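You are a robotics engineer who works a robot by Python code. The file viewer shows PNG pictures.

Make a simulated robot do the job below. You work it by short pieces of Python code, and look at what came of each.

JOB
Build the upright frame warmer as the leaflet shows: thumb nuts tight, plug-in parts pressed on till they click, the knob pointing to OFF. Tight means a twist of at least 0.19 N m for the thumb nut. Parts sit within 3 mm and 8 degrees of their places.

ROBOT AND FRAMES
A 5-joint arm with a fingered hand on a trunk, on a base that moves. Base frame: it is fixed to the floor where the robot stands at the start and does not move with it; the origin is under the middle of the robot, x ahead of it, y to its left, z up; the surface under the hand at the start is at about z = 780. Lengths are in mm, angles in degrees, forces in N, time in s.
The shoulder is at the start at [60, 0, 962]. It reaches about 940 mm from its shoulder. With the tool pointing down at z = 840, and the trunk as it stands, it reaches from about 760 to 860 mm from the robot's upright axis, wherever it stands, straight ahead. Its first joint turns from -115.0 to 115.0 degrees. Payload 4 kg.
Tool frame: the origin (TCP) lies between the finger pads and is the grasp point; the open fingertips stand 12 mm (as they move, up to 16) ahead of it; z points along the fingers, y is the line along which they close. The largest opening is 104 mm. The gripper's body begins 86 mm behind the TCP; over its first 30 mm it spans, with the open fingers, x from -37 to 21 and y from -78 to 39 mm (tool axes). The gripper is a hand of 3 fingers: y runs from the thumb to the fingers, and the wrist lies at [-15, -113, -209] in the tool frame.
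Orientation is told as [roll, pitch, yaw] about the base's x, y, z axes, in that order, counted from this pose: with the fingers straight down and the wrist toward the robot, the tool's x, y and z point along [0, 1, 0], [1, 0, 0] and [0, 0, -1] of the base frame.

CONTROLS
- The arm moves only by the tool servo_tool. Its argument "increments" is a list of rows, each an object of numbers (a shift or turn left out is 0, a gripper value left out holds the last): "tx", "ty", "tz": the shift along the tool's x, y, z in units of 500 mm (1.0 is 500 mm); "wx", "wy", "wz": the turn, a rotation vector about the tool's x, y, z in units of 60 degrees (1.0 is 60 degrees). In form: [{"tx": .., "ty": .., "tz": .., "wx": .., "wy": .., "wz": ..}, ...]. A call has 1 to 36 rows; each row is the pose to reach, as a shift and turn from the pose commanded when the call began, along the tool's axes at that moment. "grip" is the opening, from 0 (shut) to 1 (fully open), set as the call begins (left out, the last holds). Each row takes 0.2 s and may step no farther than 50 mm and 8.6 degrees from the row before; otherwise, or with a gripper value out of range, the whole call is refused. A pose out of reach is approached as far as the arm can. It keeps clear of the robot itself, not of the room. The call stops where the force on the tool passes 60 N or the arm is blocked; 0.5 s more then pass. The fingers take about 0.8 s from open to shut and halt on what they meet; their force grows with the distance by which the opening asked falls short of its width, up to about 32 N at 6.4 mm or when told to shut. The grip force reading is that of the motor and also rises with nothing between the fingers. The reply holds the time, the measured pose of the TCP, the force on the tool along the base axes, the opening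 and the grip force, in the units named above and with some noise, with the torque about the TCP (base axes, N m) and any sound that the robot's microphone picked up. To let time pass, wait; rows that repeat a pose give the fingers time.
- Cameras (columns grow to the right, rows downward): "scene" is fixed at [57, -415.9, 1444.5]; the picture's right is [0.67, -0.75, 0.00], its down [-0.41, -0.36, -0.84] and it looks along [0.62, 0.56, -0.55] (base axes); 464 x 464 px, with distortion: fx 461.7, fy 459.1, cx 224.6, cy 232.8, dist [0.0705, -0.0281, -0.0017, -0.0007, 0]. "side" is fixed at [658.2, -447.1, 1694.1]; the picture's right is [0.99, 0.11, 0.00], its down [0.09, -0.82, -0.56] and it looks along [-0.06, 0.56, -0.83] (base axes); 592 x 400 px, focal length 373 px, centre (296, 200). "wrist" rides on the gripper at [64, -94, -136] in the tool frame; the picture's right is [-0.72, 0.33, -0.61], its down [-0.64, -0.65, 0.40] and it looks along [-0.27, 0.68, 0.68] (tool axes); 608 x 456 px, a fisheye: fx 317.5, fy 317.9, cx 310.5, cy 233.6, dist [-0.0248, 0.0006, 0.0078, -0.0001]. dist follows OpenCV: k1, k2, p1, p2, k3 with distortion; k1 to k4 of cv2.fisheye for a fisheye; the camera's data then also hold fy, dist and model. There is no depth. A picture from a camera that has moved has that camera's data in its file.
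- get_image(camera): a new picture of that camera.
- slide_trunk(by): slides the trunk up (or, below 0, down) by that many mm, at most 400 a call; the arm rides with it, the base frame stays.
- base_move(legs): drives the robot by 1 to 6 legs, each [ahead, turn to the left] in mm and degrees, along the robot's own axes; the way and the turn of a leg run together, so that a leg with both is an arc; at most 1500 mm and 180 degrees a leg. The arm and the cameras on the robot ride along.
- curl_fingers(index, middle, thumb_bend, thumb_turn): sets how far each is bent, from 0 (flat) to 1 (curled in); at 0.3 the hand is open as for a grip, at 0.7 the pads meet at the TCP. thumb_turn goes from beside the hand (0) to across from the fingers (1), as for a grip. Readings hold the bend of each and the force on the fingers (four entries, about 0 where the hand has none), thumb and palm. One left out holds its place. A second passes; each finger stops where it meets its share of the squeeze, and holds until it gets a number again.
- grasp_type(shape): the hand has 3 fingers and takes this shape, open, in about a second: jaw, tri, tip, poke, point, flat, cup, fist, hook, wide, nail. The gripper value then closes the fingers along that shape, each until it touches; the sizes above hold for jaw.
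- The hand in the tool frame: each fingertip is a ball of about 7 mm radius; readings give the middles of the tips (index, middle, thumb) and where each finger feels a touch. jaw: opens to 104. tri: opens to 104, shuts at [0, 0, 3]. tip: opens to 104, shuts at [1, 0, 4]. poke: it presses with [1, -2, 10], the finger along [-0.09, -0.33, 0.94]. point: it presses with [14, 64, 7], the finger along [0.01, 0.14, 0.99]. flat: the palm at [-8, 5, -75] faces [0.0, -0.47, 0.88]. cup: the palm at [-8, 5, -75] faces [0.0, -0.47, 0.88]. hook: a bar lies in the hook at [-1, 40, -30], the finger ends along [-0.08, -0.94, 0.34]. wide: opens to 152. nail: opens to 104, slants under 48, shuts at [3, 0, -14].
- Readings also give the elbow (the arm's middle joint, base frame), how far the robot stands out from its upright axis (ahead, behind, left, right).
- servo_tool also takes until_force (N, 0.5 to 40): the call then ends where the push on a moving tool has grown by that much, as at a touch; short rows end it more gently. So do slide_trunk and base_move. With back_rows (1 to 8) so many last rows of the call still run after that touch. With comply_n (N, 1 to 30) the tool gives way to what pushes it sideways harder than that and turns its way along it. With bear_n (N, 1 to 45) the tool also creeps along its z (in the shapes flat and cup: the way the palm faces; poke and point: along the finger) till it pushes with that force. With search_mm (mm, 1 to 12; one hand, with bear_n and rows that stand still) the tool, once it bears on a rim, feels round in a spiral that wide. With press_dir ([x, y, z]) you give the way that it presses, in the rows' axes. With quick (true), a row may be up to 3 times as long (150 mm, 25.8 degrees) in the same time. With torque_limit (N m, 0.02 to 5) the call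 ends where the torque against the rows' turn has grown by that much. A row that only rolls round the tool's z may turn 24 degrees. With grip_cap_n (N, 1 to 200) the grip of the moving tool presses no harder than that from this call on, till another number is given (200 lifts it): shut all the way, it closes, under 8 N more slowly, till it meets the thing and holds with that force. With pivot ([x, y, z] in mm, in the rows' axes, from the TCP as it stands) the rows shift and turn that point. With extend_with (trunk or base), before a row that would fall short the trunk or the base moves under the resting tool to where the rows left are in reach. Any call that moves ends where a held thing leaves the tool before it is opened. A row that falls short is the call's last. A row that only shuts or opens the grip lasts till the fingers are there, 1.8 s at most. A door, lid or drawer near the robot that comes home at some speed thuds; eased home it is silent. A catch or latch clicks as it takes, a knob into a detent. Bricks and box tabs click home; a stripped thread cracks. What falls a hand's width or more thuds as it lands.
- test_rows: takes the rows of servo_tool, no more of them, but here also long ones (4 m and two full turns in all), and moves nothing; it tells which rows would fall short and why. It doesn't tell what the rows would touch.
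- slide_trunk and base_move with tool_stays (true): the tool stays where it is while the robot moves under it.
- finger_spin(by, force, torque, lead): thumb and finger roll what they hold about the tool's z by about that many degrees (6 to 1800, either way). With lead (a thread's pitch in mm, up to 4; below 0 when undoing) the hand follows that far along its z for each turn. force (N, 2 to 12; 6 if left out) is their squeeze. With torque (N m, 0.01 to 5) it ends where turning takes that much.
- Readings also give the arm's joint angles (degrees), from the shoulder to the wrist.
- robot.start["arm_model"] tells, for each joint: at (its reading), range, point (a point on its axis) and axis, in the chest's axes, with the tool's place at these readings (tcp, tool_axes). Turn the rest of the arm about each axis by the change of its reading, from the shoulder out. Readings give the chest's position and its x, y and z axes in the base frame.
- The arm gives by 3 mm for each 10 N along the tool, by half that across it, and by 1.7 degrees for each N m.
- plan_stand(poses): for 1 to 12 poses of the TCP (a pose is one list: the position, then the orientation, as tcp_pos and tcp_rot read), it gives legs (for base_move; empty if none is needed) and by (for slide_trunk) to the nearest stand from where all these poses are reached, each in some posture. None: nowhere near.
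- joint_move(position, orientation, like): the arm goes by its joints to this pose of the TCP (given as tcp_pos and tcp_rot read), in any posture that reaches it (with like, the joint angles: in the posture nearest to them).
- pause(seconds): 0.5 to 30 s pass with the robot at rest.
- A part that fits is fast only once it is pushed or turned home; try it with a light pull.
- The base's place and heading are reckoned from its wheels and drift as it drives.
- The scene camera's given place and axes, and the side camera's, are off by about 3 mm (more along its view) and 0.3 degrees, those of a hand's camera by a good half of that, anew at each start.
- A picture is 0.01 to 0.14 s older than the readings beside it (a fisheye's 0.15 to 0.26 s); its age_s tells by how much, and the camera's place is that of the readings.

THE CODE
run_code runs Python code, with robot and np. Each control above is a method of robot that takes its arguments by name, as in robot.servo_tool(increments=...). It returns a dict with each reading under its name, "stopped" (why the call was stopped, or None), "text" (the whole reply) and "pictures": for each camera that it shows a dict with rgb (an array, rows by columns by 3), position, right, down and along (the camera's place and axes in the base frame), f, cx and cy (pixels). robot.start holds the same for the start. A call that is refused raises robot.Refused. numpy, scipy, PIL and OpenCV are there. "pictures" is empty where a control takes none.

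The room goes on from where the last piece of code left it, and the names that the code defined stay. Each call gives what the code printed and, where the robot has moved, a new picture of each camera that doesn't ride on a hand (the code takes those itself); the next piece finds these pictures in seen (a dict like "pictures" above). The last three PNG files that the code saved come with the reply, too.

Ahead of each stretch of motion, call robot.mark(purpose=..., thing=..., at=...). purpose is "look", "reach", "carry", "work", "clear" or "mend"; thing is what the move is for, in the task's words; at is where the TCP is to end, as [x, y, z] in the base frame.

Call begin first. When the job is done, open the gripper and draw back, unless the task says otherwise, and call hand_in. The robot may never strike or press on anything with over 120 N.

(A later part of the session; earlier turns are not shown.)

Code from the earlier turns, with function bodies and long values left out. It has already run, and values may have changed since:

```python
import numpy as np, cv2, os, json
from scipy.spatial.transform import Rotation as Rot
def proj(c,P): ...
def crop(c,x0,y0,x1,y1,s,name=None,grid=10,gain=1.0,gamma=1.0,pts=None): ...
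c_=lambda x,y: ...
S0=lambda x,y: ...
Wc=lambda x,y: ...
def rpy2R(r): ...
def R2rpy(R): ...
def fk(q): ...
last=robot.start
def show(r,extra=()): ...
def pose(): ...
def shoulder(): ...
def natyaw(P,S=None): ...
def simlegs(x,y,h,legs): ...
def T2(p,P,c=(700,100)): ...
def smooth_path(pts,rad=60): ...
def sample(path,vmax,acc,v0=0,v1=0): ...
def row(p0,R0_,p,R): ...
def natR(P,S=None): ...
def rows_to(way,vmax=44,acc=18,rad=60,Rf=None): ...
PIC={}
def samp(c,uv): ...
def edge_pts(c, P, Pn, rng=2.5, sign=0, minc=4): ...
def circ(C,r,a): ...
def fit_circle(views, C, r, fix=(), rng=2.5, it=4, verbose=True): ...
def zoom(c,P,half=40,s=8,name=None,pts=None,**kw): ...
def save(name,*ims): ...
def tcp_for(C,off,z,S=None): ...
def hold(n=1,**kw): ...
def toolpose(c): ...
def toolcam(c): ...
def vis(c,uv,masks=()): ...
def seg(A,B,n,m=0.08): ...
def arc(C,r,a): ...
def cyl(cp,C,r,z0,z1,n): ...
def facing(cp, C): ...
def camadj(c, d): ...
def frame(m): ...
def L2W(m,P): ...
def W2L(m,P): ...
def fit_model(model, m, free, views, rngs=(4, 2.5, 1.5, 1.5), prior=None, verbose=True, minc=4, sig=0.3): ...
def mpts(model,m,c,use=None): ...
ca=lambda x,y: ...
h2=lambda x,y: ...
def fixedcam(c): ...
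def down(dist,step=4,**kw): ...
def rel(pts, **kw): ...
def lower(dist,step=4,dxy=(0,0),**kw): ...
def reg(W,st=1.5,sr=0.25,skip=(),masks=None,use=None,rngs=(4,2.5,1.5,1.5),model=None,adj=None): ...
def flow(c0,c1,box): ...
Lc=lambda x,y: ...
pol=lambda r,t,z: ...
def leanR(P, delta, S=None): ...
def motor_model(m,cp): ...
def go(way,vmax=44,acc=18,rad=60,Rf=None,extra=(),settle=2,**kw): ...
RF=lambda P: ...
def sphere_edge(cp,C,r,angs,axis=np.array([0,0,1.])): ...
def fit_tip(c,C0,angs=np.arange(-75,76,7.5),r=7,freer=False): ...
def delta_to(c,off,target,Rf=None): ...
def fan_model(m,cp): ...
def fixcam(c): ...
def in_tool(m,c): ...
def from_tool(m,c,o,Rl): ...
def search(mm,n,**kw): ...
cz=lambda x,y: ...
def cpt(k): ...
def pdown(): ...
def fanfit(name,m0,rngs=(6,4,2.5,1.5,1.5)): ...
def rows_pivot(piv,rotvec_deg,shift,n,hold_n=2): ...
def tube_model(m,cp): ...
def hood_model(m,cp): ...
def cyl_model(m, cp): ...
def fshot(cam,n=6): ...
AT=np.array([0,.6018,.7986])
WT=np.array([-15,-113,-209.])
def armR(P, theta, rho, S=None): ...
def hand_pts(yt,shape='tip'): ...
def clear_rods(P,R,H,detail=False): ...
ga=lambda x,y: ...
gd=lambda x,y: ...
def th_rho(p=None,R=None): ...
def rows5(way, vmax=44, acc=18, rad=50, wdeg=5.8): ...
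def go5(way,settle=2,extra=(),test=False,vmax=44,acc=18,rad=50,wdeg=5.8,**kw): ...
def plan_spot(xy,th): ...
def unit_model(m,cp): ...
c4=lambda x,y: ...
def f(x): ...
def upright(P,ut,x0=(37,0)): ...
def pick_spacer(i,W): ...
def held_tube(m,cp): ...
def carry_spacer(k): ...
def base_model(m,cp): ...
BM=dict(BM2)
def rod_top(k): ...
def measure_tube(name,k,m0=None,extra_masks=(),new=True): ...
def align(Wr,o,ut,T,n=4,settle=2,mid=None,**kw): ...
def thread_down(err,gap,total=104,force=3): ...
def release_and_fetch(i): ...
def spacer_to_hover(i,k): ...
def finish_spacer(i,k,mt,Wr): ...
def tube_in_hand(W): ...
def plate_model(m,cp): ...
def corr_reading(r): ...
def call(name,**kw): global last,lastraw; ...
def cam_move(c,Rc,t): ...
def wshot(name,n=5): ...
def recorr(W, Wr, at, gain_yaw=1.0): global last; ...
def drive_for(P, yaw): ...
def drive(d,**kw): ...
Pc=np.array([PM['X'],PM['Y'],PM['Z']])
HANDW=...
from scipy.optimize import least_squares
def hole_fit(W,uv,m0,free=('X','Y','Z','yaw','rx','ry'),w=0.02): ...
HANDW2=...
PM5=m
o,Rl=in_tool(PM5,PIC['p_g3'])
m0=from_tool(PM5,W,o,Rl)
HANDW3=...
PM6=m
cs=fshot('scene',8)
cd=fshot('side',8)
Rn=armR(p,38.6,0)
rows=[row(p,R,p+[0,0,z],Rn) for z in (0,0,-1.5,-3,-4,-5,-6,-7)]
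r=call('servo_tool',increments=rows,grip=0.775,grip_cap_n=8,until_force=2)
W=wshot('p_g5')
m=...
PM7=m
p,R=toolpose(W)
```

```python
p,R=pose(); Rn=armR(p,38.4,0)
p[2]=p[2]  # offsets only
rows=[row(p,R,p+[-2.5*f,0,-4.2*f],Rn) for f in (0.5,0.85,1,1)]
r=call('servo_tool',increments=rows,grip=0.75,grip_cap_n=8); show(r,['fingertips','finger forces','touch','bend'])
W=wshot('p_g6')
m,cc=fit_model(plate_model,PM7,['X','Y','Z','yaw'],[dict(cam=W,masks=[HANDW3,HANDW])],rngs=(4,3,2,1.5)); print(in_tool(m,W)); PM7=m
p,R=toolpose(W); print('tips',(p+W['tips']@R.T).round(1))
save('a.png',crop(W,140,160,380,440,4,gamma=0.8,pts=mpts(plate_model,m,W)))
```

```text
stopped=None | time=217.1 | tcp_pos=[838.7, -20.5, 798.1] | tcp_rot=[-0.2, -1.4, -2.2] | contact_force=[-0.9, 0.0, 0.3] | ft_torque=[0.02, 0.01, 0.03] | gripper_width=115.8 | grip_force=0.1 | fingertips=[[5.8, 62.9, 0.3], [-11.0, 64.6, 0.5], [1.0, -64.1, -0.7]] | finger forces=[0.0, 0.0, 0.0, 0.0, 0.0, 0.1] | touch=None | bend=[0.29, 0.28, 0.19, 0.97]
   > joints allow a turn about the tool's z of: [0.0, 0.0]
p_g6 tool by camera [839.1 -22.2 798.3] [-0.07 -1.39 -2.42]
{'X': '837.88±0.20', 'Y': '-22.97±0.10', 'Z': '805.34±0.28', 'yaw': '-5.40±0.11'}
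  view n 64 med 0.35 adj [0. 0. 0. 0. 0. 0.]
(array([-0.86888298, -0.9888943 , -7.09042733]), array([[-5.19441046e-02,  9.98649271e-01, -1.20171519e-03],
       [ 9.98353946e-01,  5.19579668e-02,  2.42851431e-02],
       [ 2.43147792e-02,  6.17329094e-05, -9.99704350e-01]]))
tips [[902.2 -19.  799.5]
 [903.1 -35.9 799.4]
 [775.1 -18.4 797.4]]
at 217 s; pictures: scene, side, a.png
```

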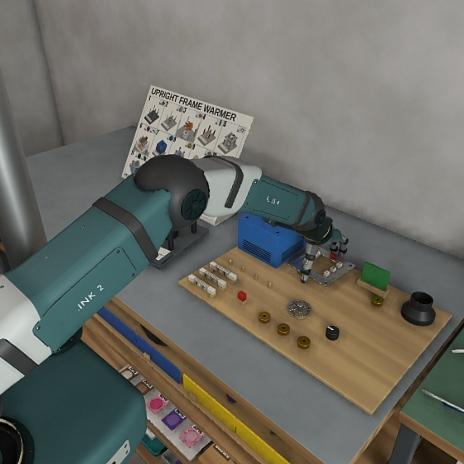

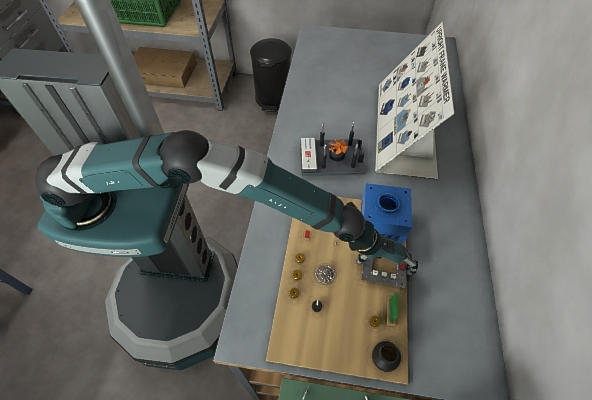

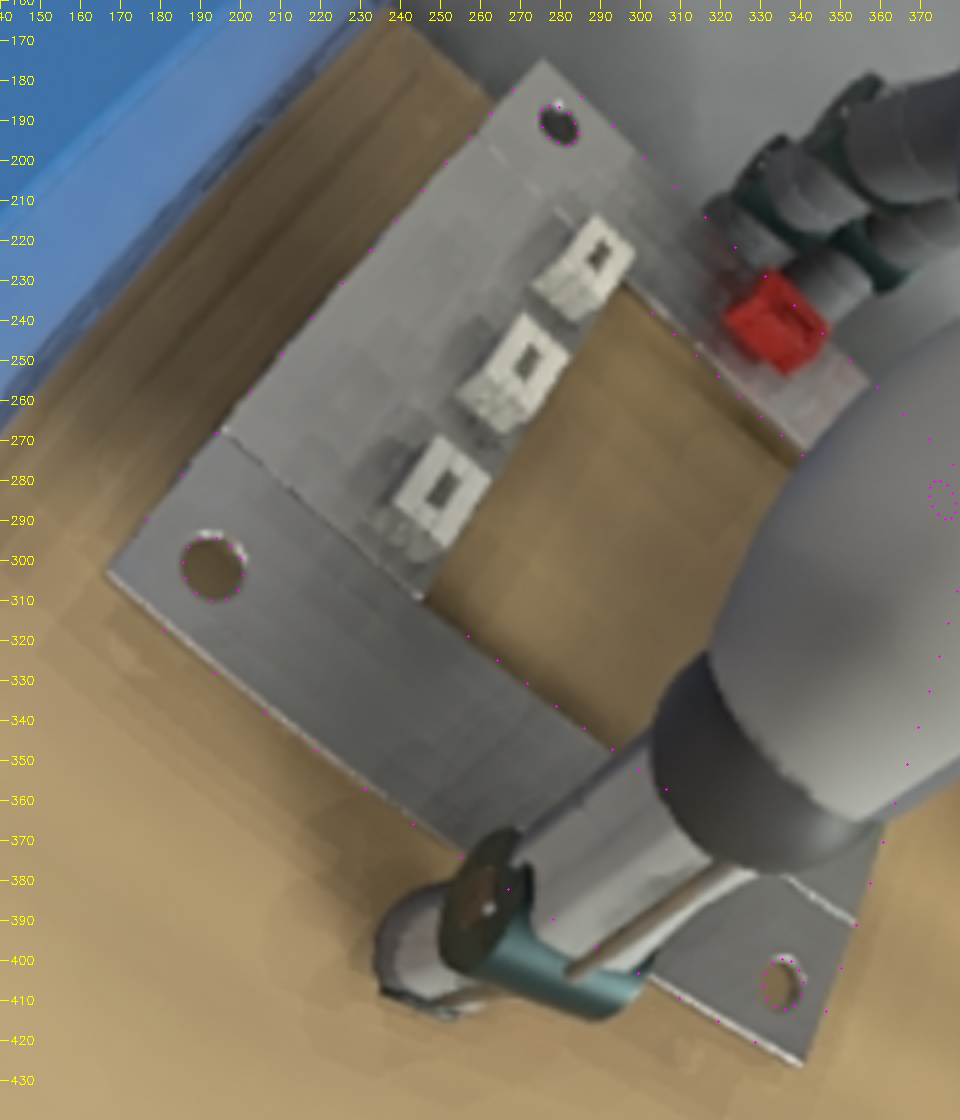

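```python
r=call('curl_fingers',index=0.38,middle=0.38); show(r,['bend','fingertips','finger forces'])
W=wshot('p_g7')
m,cc=fit_model(plate_model,dict(PM7,X=PM7['X']-1.5),['X','Y','Z','yaw','rx','ry'],[dict(cam=W,masks=[HANDW3,HANDW])],rngs=(4,3,2,1.5)); print(in_tool(m,W)); PM8=m
save('a.png',crop(W,140,160,380,440,4,gamma=0.8,pts=mpts(plate_model,m,W)))
ff=last['finger forces']
if min(ff[0],ff[1])>1.5:
    robot.mark(purpose='carry',thing='heater frame',at=[839,-22,809])
    rel([[0,0,z] for z in (1.5,4,7,10,10,10)],extra=['fingertips','finger forces'])
    W=wshot('p_g8'); save('b.png',crop(W,140,160,380,440,4,gamma=0.8))
```

```text
stopped=None | time=218.2 | tcp_pos=[838.9, -20.6, 798.5] | tcp_rot=[-0.1, -1.4, -2.3] | contact_force=[0.3, 0.3, 0.1] | ft_torque=[0.01, 0.03, -0.03] | gripper_width=108.5 | grip_force=4.8 | bend=[0.33, 0.34, 0.19, 0.97] | fingertips=[[7.0, 56.9, 1.5], [-11.3, 53.4, 2.8], [0.1, -66.6, -0.7]] | finger forces=[1.8, 3.5, 0.1, 0.1, 4.4, 0.1]
   > mean force: [0.41, 0.2, 0.5]
   > touch: [[7.0, 51.0, -2.6], [-10.1, 50.0, 0.2], [-0.4, -59.5, -7.3]]
p_g7 tool by camera [839.2 -22.2 798.7] [-0.05 -1.39 -2.45]
{'X': '835.36±0.28', 'Y': '-22.38±0.11', 'Z': '804.04±0.35', 'yaw': '-4.96±0.13', 'rx': '-1.34±0.41', 'ry': '-1.02±0.32'}
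  view n 62 med 0.27 adj [0. 0. 0. 0. 0. 0.]
(array([-0.39066679, -3.73919456, -5.48411064]), array([[-0.04387418,  0.9987655 ,  0.02329216],
       [ 0.99901589,  0.04370951,  0.00753258],
       [ 0.00650519,  0.02359973, -0.99970032]]))
stopped=None | time=219.5 | tcp_pos=[840.3, -20.4, 807.5] | tcp_rot=[-0.1, -1.4, -2.2] | contact_force=[-0.3, 1.0, -1.9] | ft_torque=[0.01, -0.03, 0.01] | gripper_width=108.2 | grip_force=4.6 | fingertips=[[7.0, 56.9, 1.5], [-9.8, 53.1, 3.4], [0.1, -66.6, -0.7]] | finger forces=[1.5, 3.2, 0.0, 0.0, 4.5, 0.0]
   > mean force: [-0.34, -0.06, -1.37]
   > touch: [[7.9, 51.1, -1.5], [-9.8, 49.7, -1.8], [0.3, -59.0, -5.7]]
   > joints allow a turn about the tool's z of: [0.0, 0.0]
p_g8 tool by camera [839.4 -20.6 807.1] [-0.03 -1.47 -2.32]
at 220 s; pictures: scene, side, a.png, b.png
```

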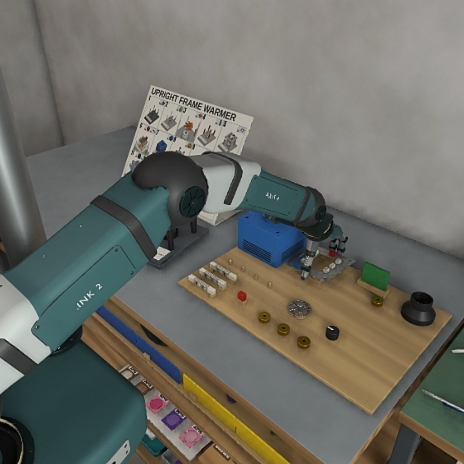

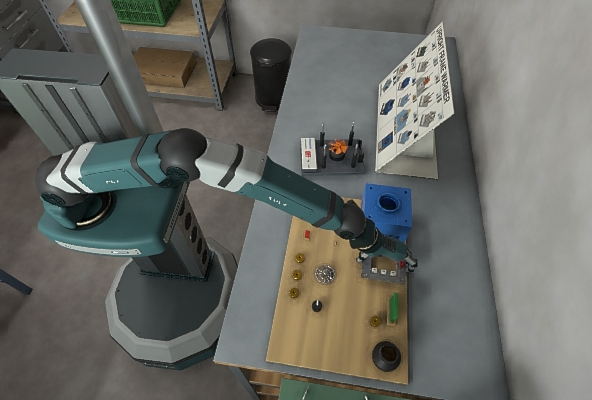

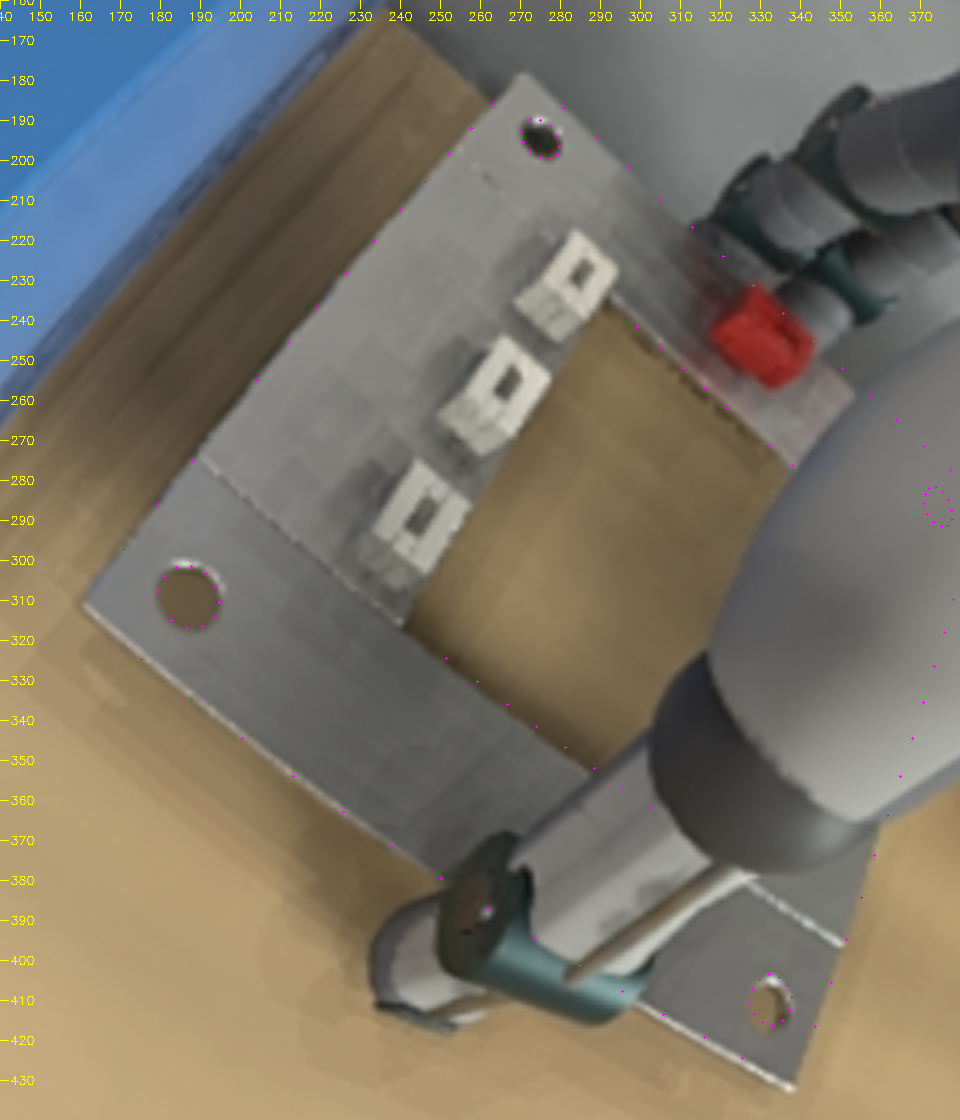

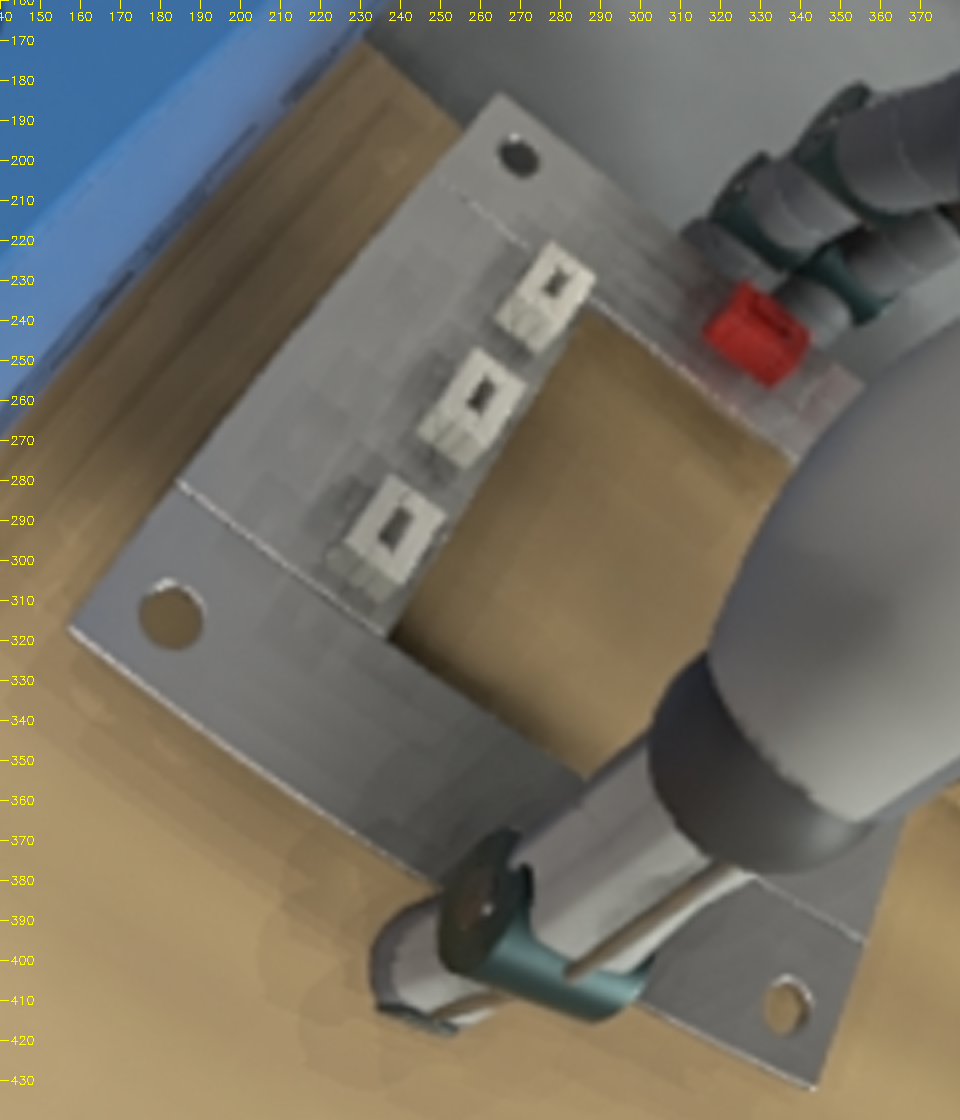

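```python
W=PIC['p_g8']
m=hole_fit(W,{'FL':(182.7,313.5),'BL':(269.8,199),'FR':(336.7,411)},dict(PM8,Z=812))
m,cc=fit_model(plate_model,m,['X','Y','Z','yaw','rx','ry'],[dict(cam=W,masks=[HANDW3])],rngs=(2.5,1.5,1.5)); print(in_tool(m,W)); PM9=m
save('a.png',crop(W,140,160,380,440,4,gamma=0.8,pts=mpts(plate_model,m,W)))
save('b.png',crop(PIC['p_g6'],290,170,380,270,6,gamma=0.6),crop(PIC['p_g7'],290,170,380,270,6,gamma=0.6),crop(W,290,170,380,270,6,gamma=0.6))
cs=fshot('scene',8); cd=fshot('side',8)
save('c.png',zoom(cs,Pc,40,9,gamma=0.7),zoom(cd,Pc,40,9,gamma=0.7))
```

```text
{'X': np.float64(834.36), 'Y': np.float64(-20.27), 'Z': np.float64(812.33), 'yaw': np.float64(-4.61), 'rx': np.float64(-6.95), 'ry': np.float64(-1.26)} [ 0. -0. -0. -0. -0.  0.]
{'X': '833.83±0.19', 'Y': '-20.44±0.10', 'Z': '812.25±0.23', 'yaw': '-4.41±0.11', 'rx': '-6.42±0.41', 'ry': '-1.29±0.30'}
  view n 76 med 0.19 adj [0. 0. 0. 0. 0. 0.]
(array([-0.0540763 , -5.42225066, -5.32370381]), array([[-0.03645629,  0.99303871,  0.11200471],
       [ 0.99933023,  0.03587105,  0.00723653],
       [ 0.00316842,  0.11219351, -0.99368133]]))
at 220 s; pictures: a.png, b.png, c.png
```

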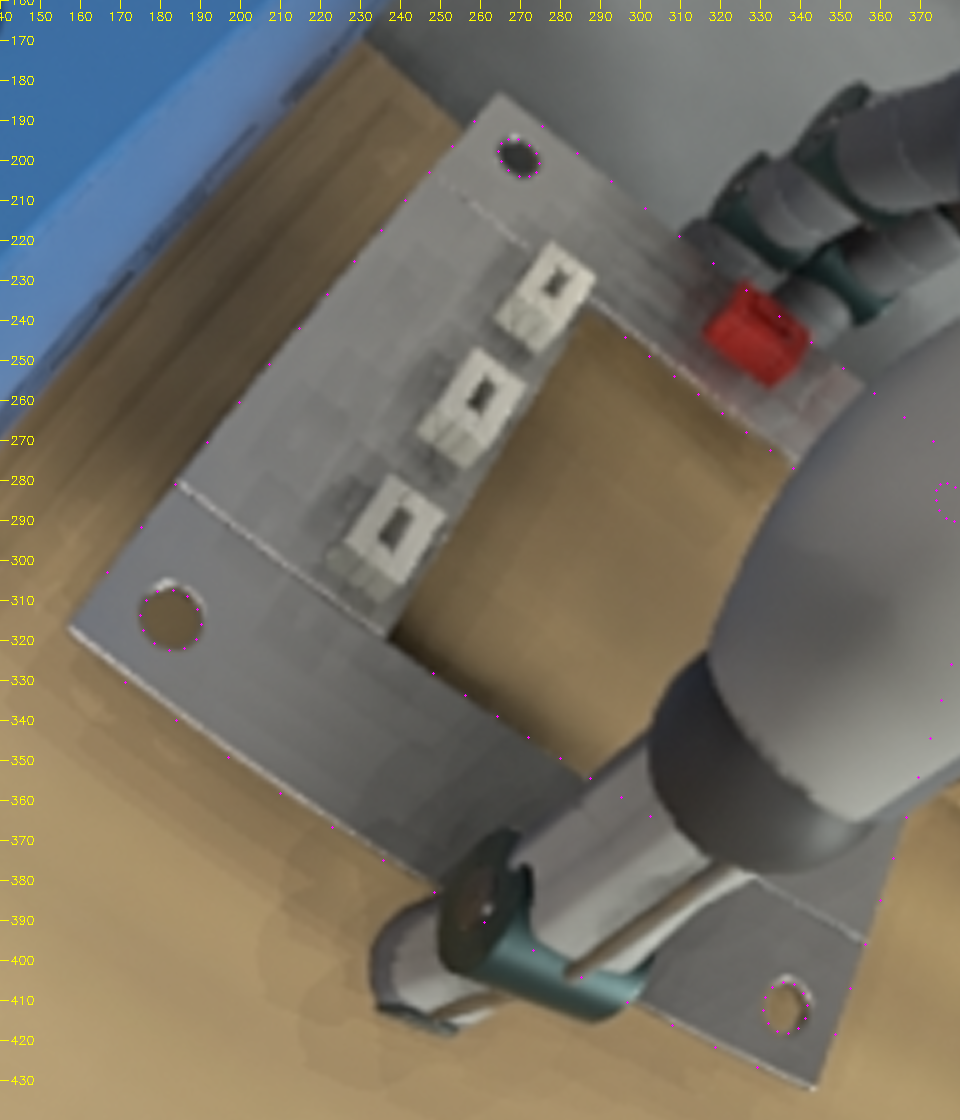

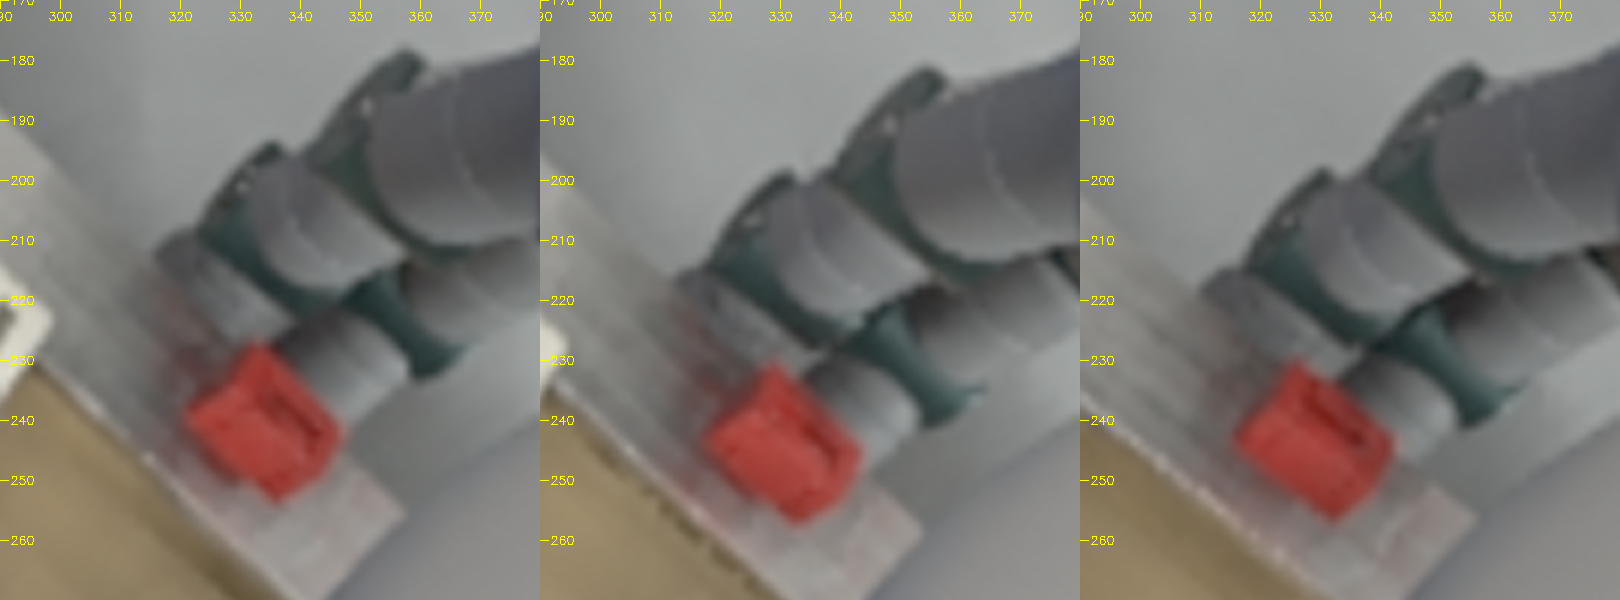

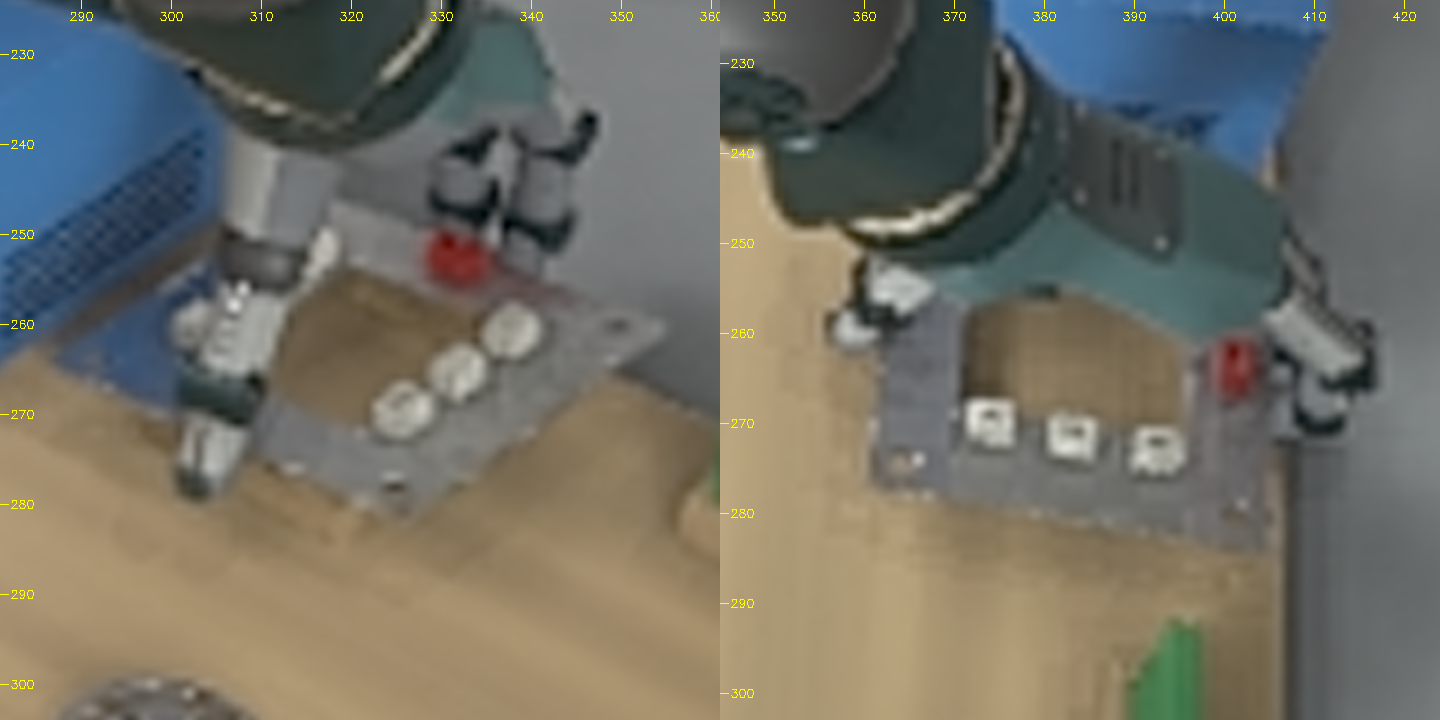

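```python
r=call('curl_fingers',index=0.42); show(r,['bend','fingertips','finger forces'])
def held_plate(name,prev,prevname):
    W=wshot(name); o,Rl=in_tool(prev,PIC[prevname]); best=None
    for drx in (0,-3,3,6,-6):
        m0=from_tool(prev,W,o,Rl); m0['rx']+=drx
        m,_=fit_model(plate_model,m0,['X','Y','Z','yaw','rx','ry'],[dict(cam=W,masks=[HANDW3])],rngs=(4,2.5,1.5,1.5),verbose=False)
        E=plate_model(m,W2L(m,W['position'])); sc=0
        for k,e in E.items():
            P=L2W(m,e[0]); q,n,ok=edge_pts(W,P,L2W(m,e[1]),1.5); ok&=vis(W,proj(W,P),[HANDW3]); sc+=(ok&(np.linalg.norm(q-proj(W,P),axis=1)<0.6)).sum()
        if best is None or sc>best[0]: best=(sc,m)
    m=best[1]; o,Rl=in_tool(m,W); print('inliers',best[0],{k:round(m[k],2) for k in ('X','Y','Z','yaw','rx','ry')},'in tool',o.round(2))
    return W,m
W,PM10=held_plate('p_g9',PM9,'p_g8')
save('a.png',crop(W,140,160,380,440,4,gamma=0.8,pts=mpts(plate_model,PM10,W)))
```

```text
stopped=None | time=220.4 | tcp_pos=[840.3, -20.5, 807.5] | tcp_rot=[-0.1, -1.4, -2.2] | contact_force=[-1.2, 0.6, -1.2] | ft_torque=[-0.02, -0.03, -0.01] | gripper_width=107.5 | grip_force=5.9 | bend=[0.34, 0.35, 0.18, 0.97] | fingertips=[[7.0, 54.7, 1.7], [-9.8, 53.1, 3.4], [-0.7, -66.9, -1.6]] | finger forces=[3.2, 2.7, 0.1, 0.1, 5.7, 0.1]
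   > mean force: [0.17, -0.01, -1.57]
   > touch: [[6.9, 49.7, -1.2], [-10.8, 49.9, -1.2], [0.0, -59.9, -5.7]]
p_g9 tool by camera [839.4 -20.6 807. ] [-0.03 -1.47 -2.32]
inliers 56 {'X': np.float64(833.26), 'Y': np.float64(-20.5), 'Z': np.float64(811.95), 'yaw': np.float64(-4.43), 'rx': np.float64(-6.32), 'ry': np.float64(-1.51)} in tool [-0.15 -5.99 -5.15]
at 220 s; pictures: scene, side, a.png
```

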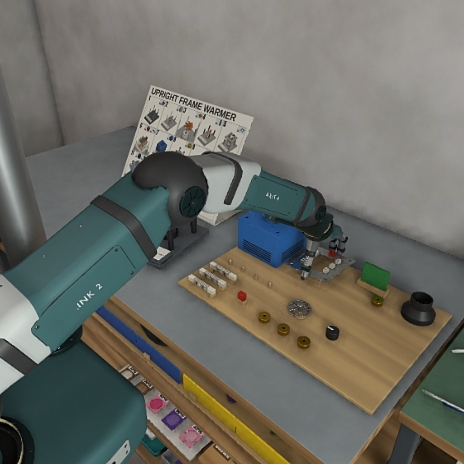

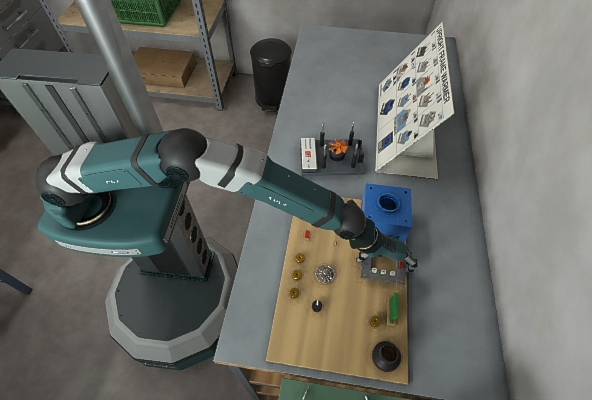

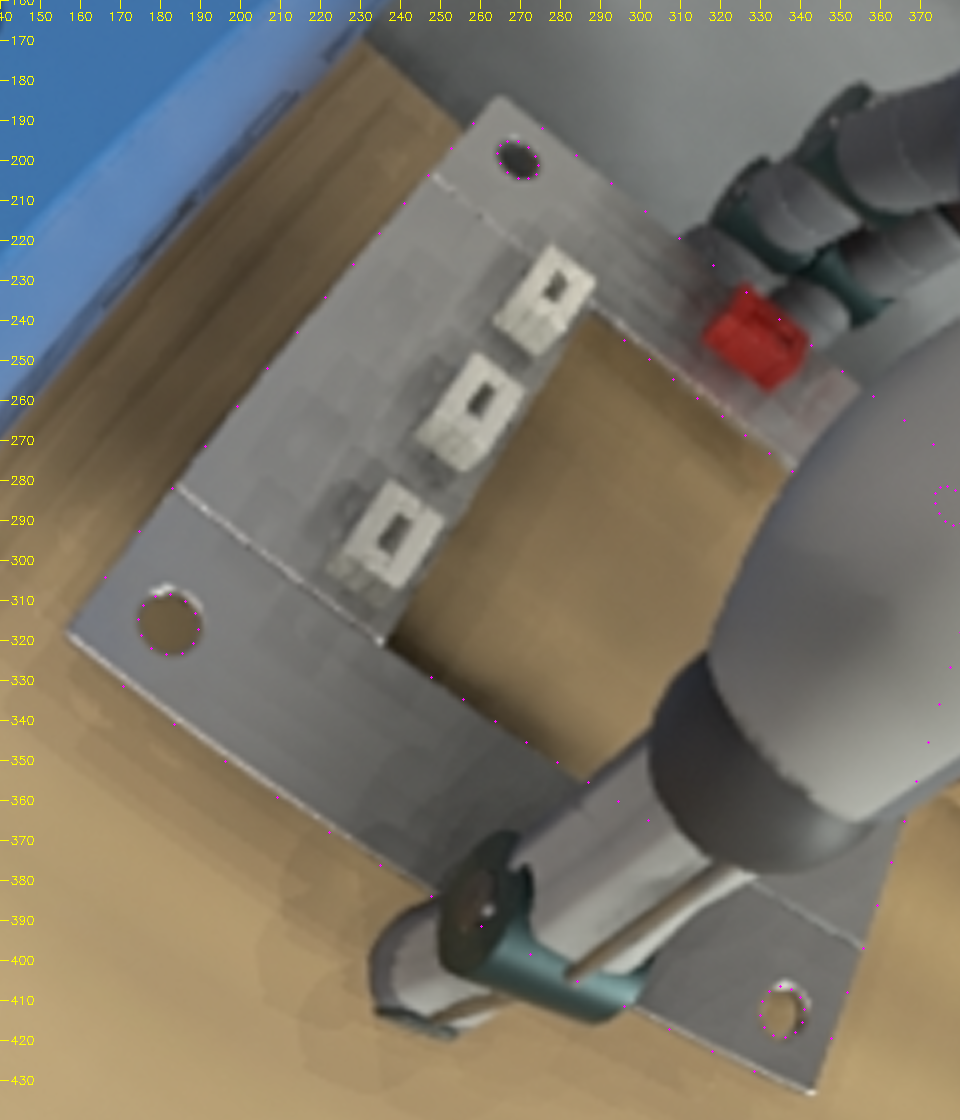

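```python
from scipy.optimize import brentq
def stand_for(P,R):
    # way ahead after which the arm reaches this exact pose; theta and rho there
    S=shoulder(); h=np.array(last['chest axes'][0],float); a=R@AT; w=np.asarray(P,float)+R@WT
    f=lambda d:np.cross(a[:2]/np.linalg.norm(a[:2]),(w-(S+h*d))[:2])
    d=brentq(f,-1500,1500); S2=S+h*d
    s=least_squares(lambda x:Rot.from_matrix(armR(P,x[0],x[1],S2).T@R).as_rotvec(),[37,0])
    return d,s.x,np.degrees(np.arctan2(a[1],a[0]))
def tool_for(o,Rl,C,yaw):
    R=Rot.from_euler('z',yaw,degrees=True).as_matrix()@Rl.T; return np.asarray(C,float)-R@o,R
o,Rl=in_tool(PM10,PIC['p_g9'])
Pt,Rt=tool_for(o,Rl,[BM['X'],BM['Y'],925],BM['yaw']); d,x,az=stand_for(Pt,Rt); print(Pt,R2rpy(Rt),d,x,az)
H0=Pt-np.array(last['chest axes'][0])*d; print(H0)
p,R=pose(); x0=th_rho(); print(x0)
way=[[p[0],p[1]-2,850,*x],[p[0],p[1]-2,922,*x],[*H0,*x]]
Q=go5(way,test=True,vmax=30,acc=7,rad=35); print(np.round(Q,1))
```

```text
[704.12802574 342.6102952  919.92272625] [ 6.3446726  -0.19864165  9.58163765] -126.24523970599807 [37.65976172 10.42091303] 17.887080797396635
[703.21906002 216.3650555  919.92272625]
[38.40010216 -0.19931552]
20 would fall short: row 15, 16, 17, 18, 19, 20 (row 15: the arm would meet the robot's body; short by 26.0 mm and 2.0 degrees; the last pose is in reach with the trunk moved by 150.0 mm; with extend_with the robot looks for a place from which the rows are in reach)
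fingertips at the last pose, as now bent (base frame): [[756.0, 232.0, 919.0], [757.0, 216.0, 917.0], [637.0, 206.0, 922.0]]
[[ 8.403e+02 -2.060e+01  8.100e+02  3.840e+01  4.000e-01]
 [ 8.403e+02 -2.090e+01  8.162e+02  3.820e+01  2.000e+00]
 [ 8.403e+02 -2.140e+01  8.261e+02  3.810e+01  4.500e+00]
 [ 8.403e+02 -2.200e+01  8.413e+02  3.790e+01  7.700e+00]
 [ 8.403e+02 -2.240e+01  8.663e+02  3.770e+01  1.000e+01]
 [ 8.400e+02 -2.200e+01  8.951e+02  3.770e+01  1.040e+01]
 [ 8.323e+02 -8.600e+00  9.181e+02  3.770e+01  1.040e+01]
 [ 8.181e+02  1.610e+01  9.217e+02  3.770e+01  1.040e+01]
 [ 8.037e+02  4.130e+01  9.214e+02  3.770e+01  1.040e+01]
 [ 7.892e+02  6.650e+01  9.212e+02  3.770e+01  1.040e+01]
 [ 7.748e+02  9.160e+01  9.210e+02  3.770e+01  1.040e+01]
 [ 7.603e+02  1.168e+02  9.208e+02  3.770e+01  1.040e+01]
 [ 7.459e+02  1.420e+02  9.206e+02  3.770e+01  1.040e+01]
 [ 7.316e+02  1.670e+02  9.204e+02  3.770e+01  1.040e+01]
 [ 7.196e+02  1.878e+02  9.202e+02  3.770e+01  1.040e+01]
 [ 7.109e+02  2.030e+02  9.200e+02  3.770e+01  1.040e+01]
 [ 7.054e+02  2.125e+02  9.200e+02  3.770e+01  1.040e+01]
 [ 7.032e+02  2.164e+02  9.199e+02  3.770e+01  1.040e+01]]
at 220 s; pictures: scene, side
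```

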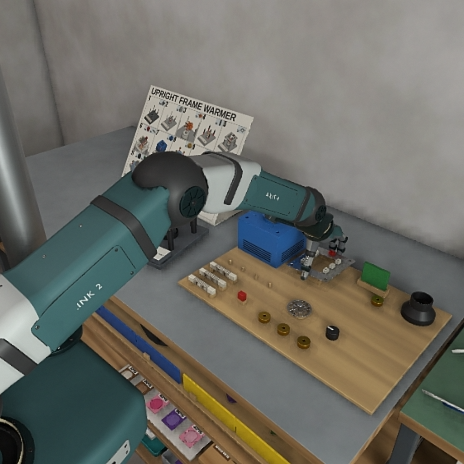

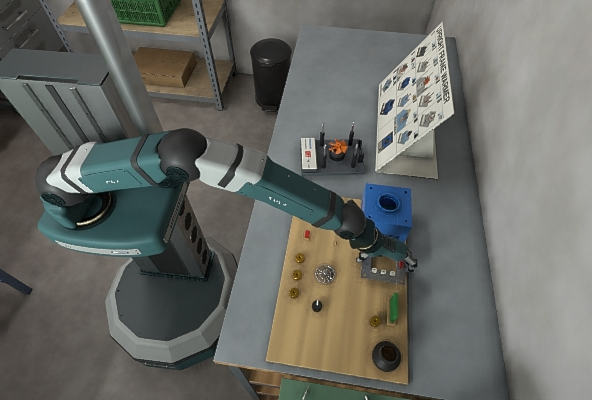

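```python
def base_now():
    c=np.array(last['chest position'],float); h=np.array(last['chest axes'][0],float); return c,np.degrees(np.arctan2(h[1],h[0]))
def after_leg(a,t):
    c,h=base_now(); x,y,h2=simlegs(c[0],c[1],h,[[a,t]]); c2=np.array([x,y,c[2]])
    S2=c2+60*np.array([np.cos(np.radians(h2)),np.sin(np.radians(h2)),0]); Rz=Rot.from_euler('z',h-h2,degrees=True).as_matrix()
    return S2,(lambda P:c+Rz@(np.asarray(P,float)-c2))
def stand_for(P,R,turn=0):
    a=R@AT; w=np.asarray(P,float)+R@WT
    def f(d):
        q=(w-after_leg(d,turn)[0])[:2]; return a[0]*q[1]-a[1]*q[0]
    d=brentq(f,-1500,1500); S2,back=after_leg(d,turn)
    s=least_squares(lambda x:Rot.from_matrix(armR(P,x[0],x[1],S2).T@R).as_rotvec(),[37,0])
    return d,s.x,back(P),S2
def drive(d,t=0,**kw):
    r=call('base_move',legs=[[float(d),float(t)]],**kw); show(r,['robot x, y, heading']); print('shoulder',shoulder().round(1)); return r
d,x,H0,S2=stand_for(Pt,Rt,9); print(d,x,H0,S2)
way=[[p[0],p[1]-2,850,*x],[p[0],p[1]-2,924,*x],[*H0,*x]]
Q=go5(way,test=True,vmax=30,acc=7,rad=30); print(np.round(Q[:,:3]).tolist())
Q=go5(way+[[H0[0],H0[1],845,*x]],test=True,vmax=30,acc=7,rad=30)
```

```text
-125.86675717522394 [37.65976172 10.42091303] [730.65677469 117.60773555 919.92272625] [  89.19666276  121.89022566 1032.2       ]
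17 every row is in reach
fingertips at the last pose, as now bent (base frame): [[785.0, 125.0, 919.0], [783.0, 108.0, 916.0], [663.0, 117.0, 922.0]]
[[840.0, -21.0, 810.0], [840.0, -21.0, 816.0], [840.0, -21.0, 826.0], [840.0, -22.0, 839.0], [840.0, -22.0, 863.0], [840.0, -22.0, 892.0], [835.0, -15.0, 918.0], [818.0, 7.0, 923.0], [800.0, 29.0, 922.0], [782.0, 52.0, 922.0], [765.0, 74.0, 921.0], [750.0, 93.0, 921.0], [740.0, 106.0, 920.0], [733.0, 114.0, 920.0], [731.0, 118.0, 920.0]]
19 every row is in reach
fingertips at the last pose, as now bent (base frame): [[785.0, 125.0, 844.0], [783.0, 108.0, 841.0], [663.0, 117.0, 847.0]]
at 220 s; pictures: scene, side
```

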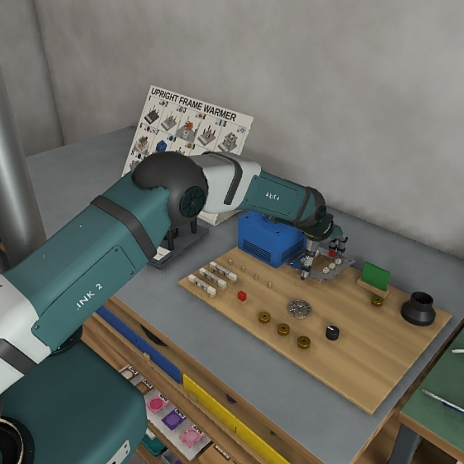

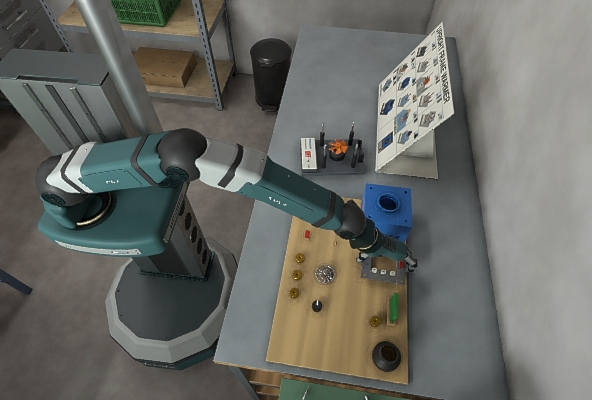

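```python
H0[2]=926
robot.mark(purpose='carry',thing='heater frame',at=[Pt[0],Pt[1],926])
way=[[p[0],p[1]-2,850,*x],[p[0],p[1]-2,927,*x],[*H0,*x]]
go5(way,vmax=30,acc=7,rad=30,extra=['finger forces'])
assert not last['stopped']
W,PM11=held_plate('p_c2',PM10,'p_g9')
save('a.png',crop(W,0,0,608,456,2,gamma=0.8,grid=50,pts=mpts(plate_model,PM11,W)))
o,Rl=in_tool(PM11,W)
Pt,Rt=tool_for(o,Rl,[BM['X'],BM['Y'],931],BM['yaw']); print(stand_for(Pt,Rt,9),pose()[0])
```

```text
stopped=None | time=224.0 | tcp_pos=[730.7, 116.8, 925.2] | tcp_rot=[6.5, -0.3, 0.4] | contact_force=[0.2, -0.7, -1.2] | ft_torque=[0.01, -0.04, 0.02] | gripper_width=107.5 | grip_force=5.1 | finger forces=[2.9, 2.5, 0.0, 0.0, 5.0, 0.1]
   > mean force: [-0.29, -0.26, -2.08]
   > touch: [[6.4, 49.9, -1.1], [-9.7, 49.9, -3.0], [0.3, -60.0, -3.8]]
   > joints allow a turn about the tool's z of: [0.0, 0.0]
p_c2 tool by camera [730.8 117.7 926.1] [ 6.48 -0.22  0.44]
inliers 62 {'X': np.float64(724.52), 'Y': np.float64(116.94), 'Z': np.float64(930.89), 'yaw': np.float64(-1.46), 'rx': np.float64(-2.07), 'ry': np.float64(-0.31)} in tool [-0.12 -6.22 -4.84]
(-91.77481358390582, array([37.81318439, 14.04643216]), array([733.76914165, 151.63249041, 926.22518589]), array([  91.52421999,   88.01994828, 1032.2       ])) [730.7 116.8 925.2]
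at 224 s; pictures: scene, side, a.png
```

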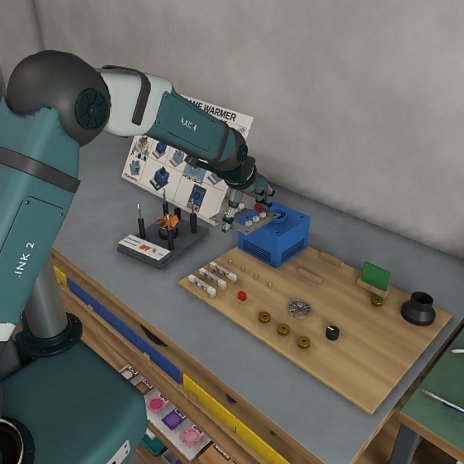

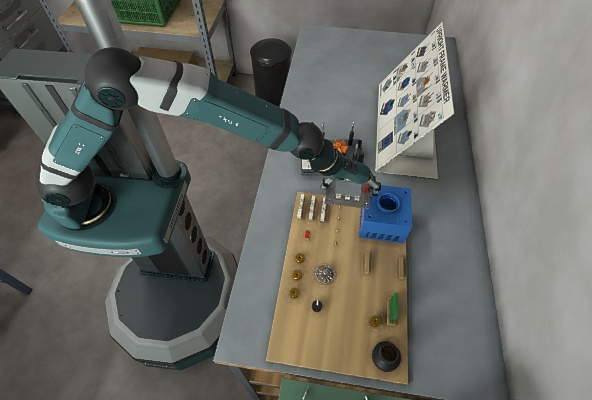

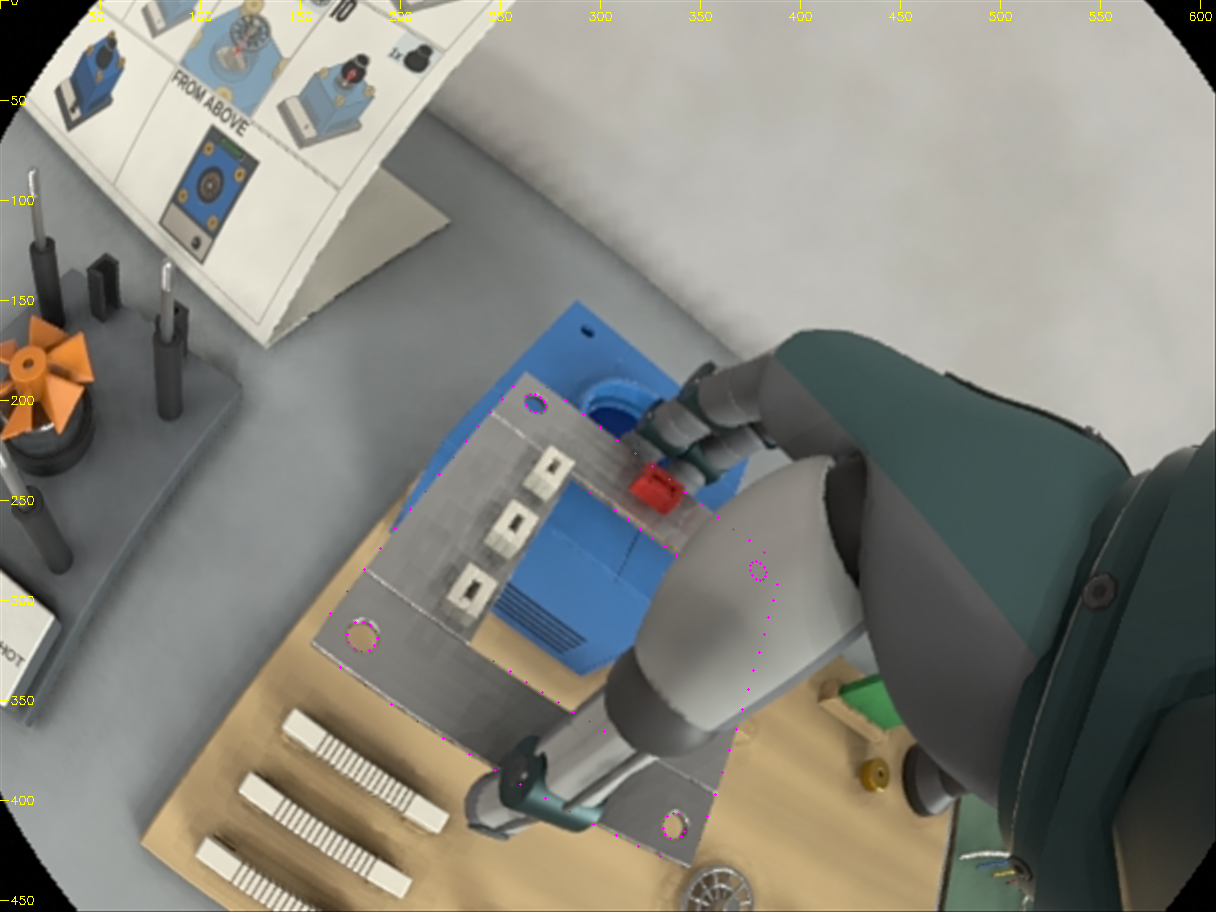

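```python
d,x,H0,S2=stand_for(Pt,Rt,12); print(d,x,H0,pose()[0])
drive(d,12)
print(last['finger forces'])
W,PM12=held_plate('p_r',PM11,'p_c2')
save('a.png',crop(W,0,60,440,456,2.7,gamma=0.7,grid=50,pts=np.vstack([mpts(plate_model,PM12,W),mpts(base_model,BM,W)])))
```

```text
-91.76605349742113 [37.81318439 14.04643216] [740.28645376 117.54421188 926.22518589] [730.7 116.8 925.2]
stopped=None | time=225.6 | tcp_pos=[694.9, 341.5, 925.8] | tcp_rot=[6.6, -0.3, 12.4] | contact_force=[-0.8, -0.5, -1.8] | ft_torque=[-0.04, 0.01, -0.01] | gripper_width=107.4 | grip_force=5.1 | robot x, y, heading=[80.4, 145.0, -78.7]
   > touch: [[7.6, 49.8, -1.0], [-10.2, 50.6, -3.5], [0.7, -60.2, -4.5]]
shoulder [  90.3   88.2 1033.1]
[2.7, 2.4, 0.0, 0.0, 5.1, 0.1]
p_r tool by camera [694.4 340.8 927.2] [ 6.56 -0.2  12.52]
inliers 64 {'X': np.float64(688.47), 'Y': np.float64(338.7), 'Z': np.float64(932.13), 'yaw': np.float64(10.8), 'rx': np.float64(-2.14), 'ry': np.float64(-0.17)} in tool [-0.24 -6.29 -5.  ]
at 226 s; pictures: scene, side, a.png
```

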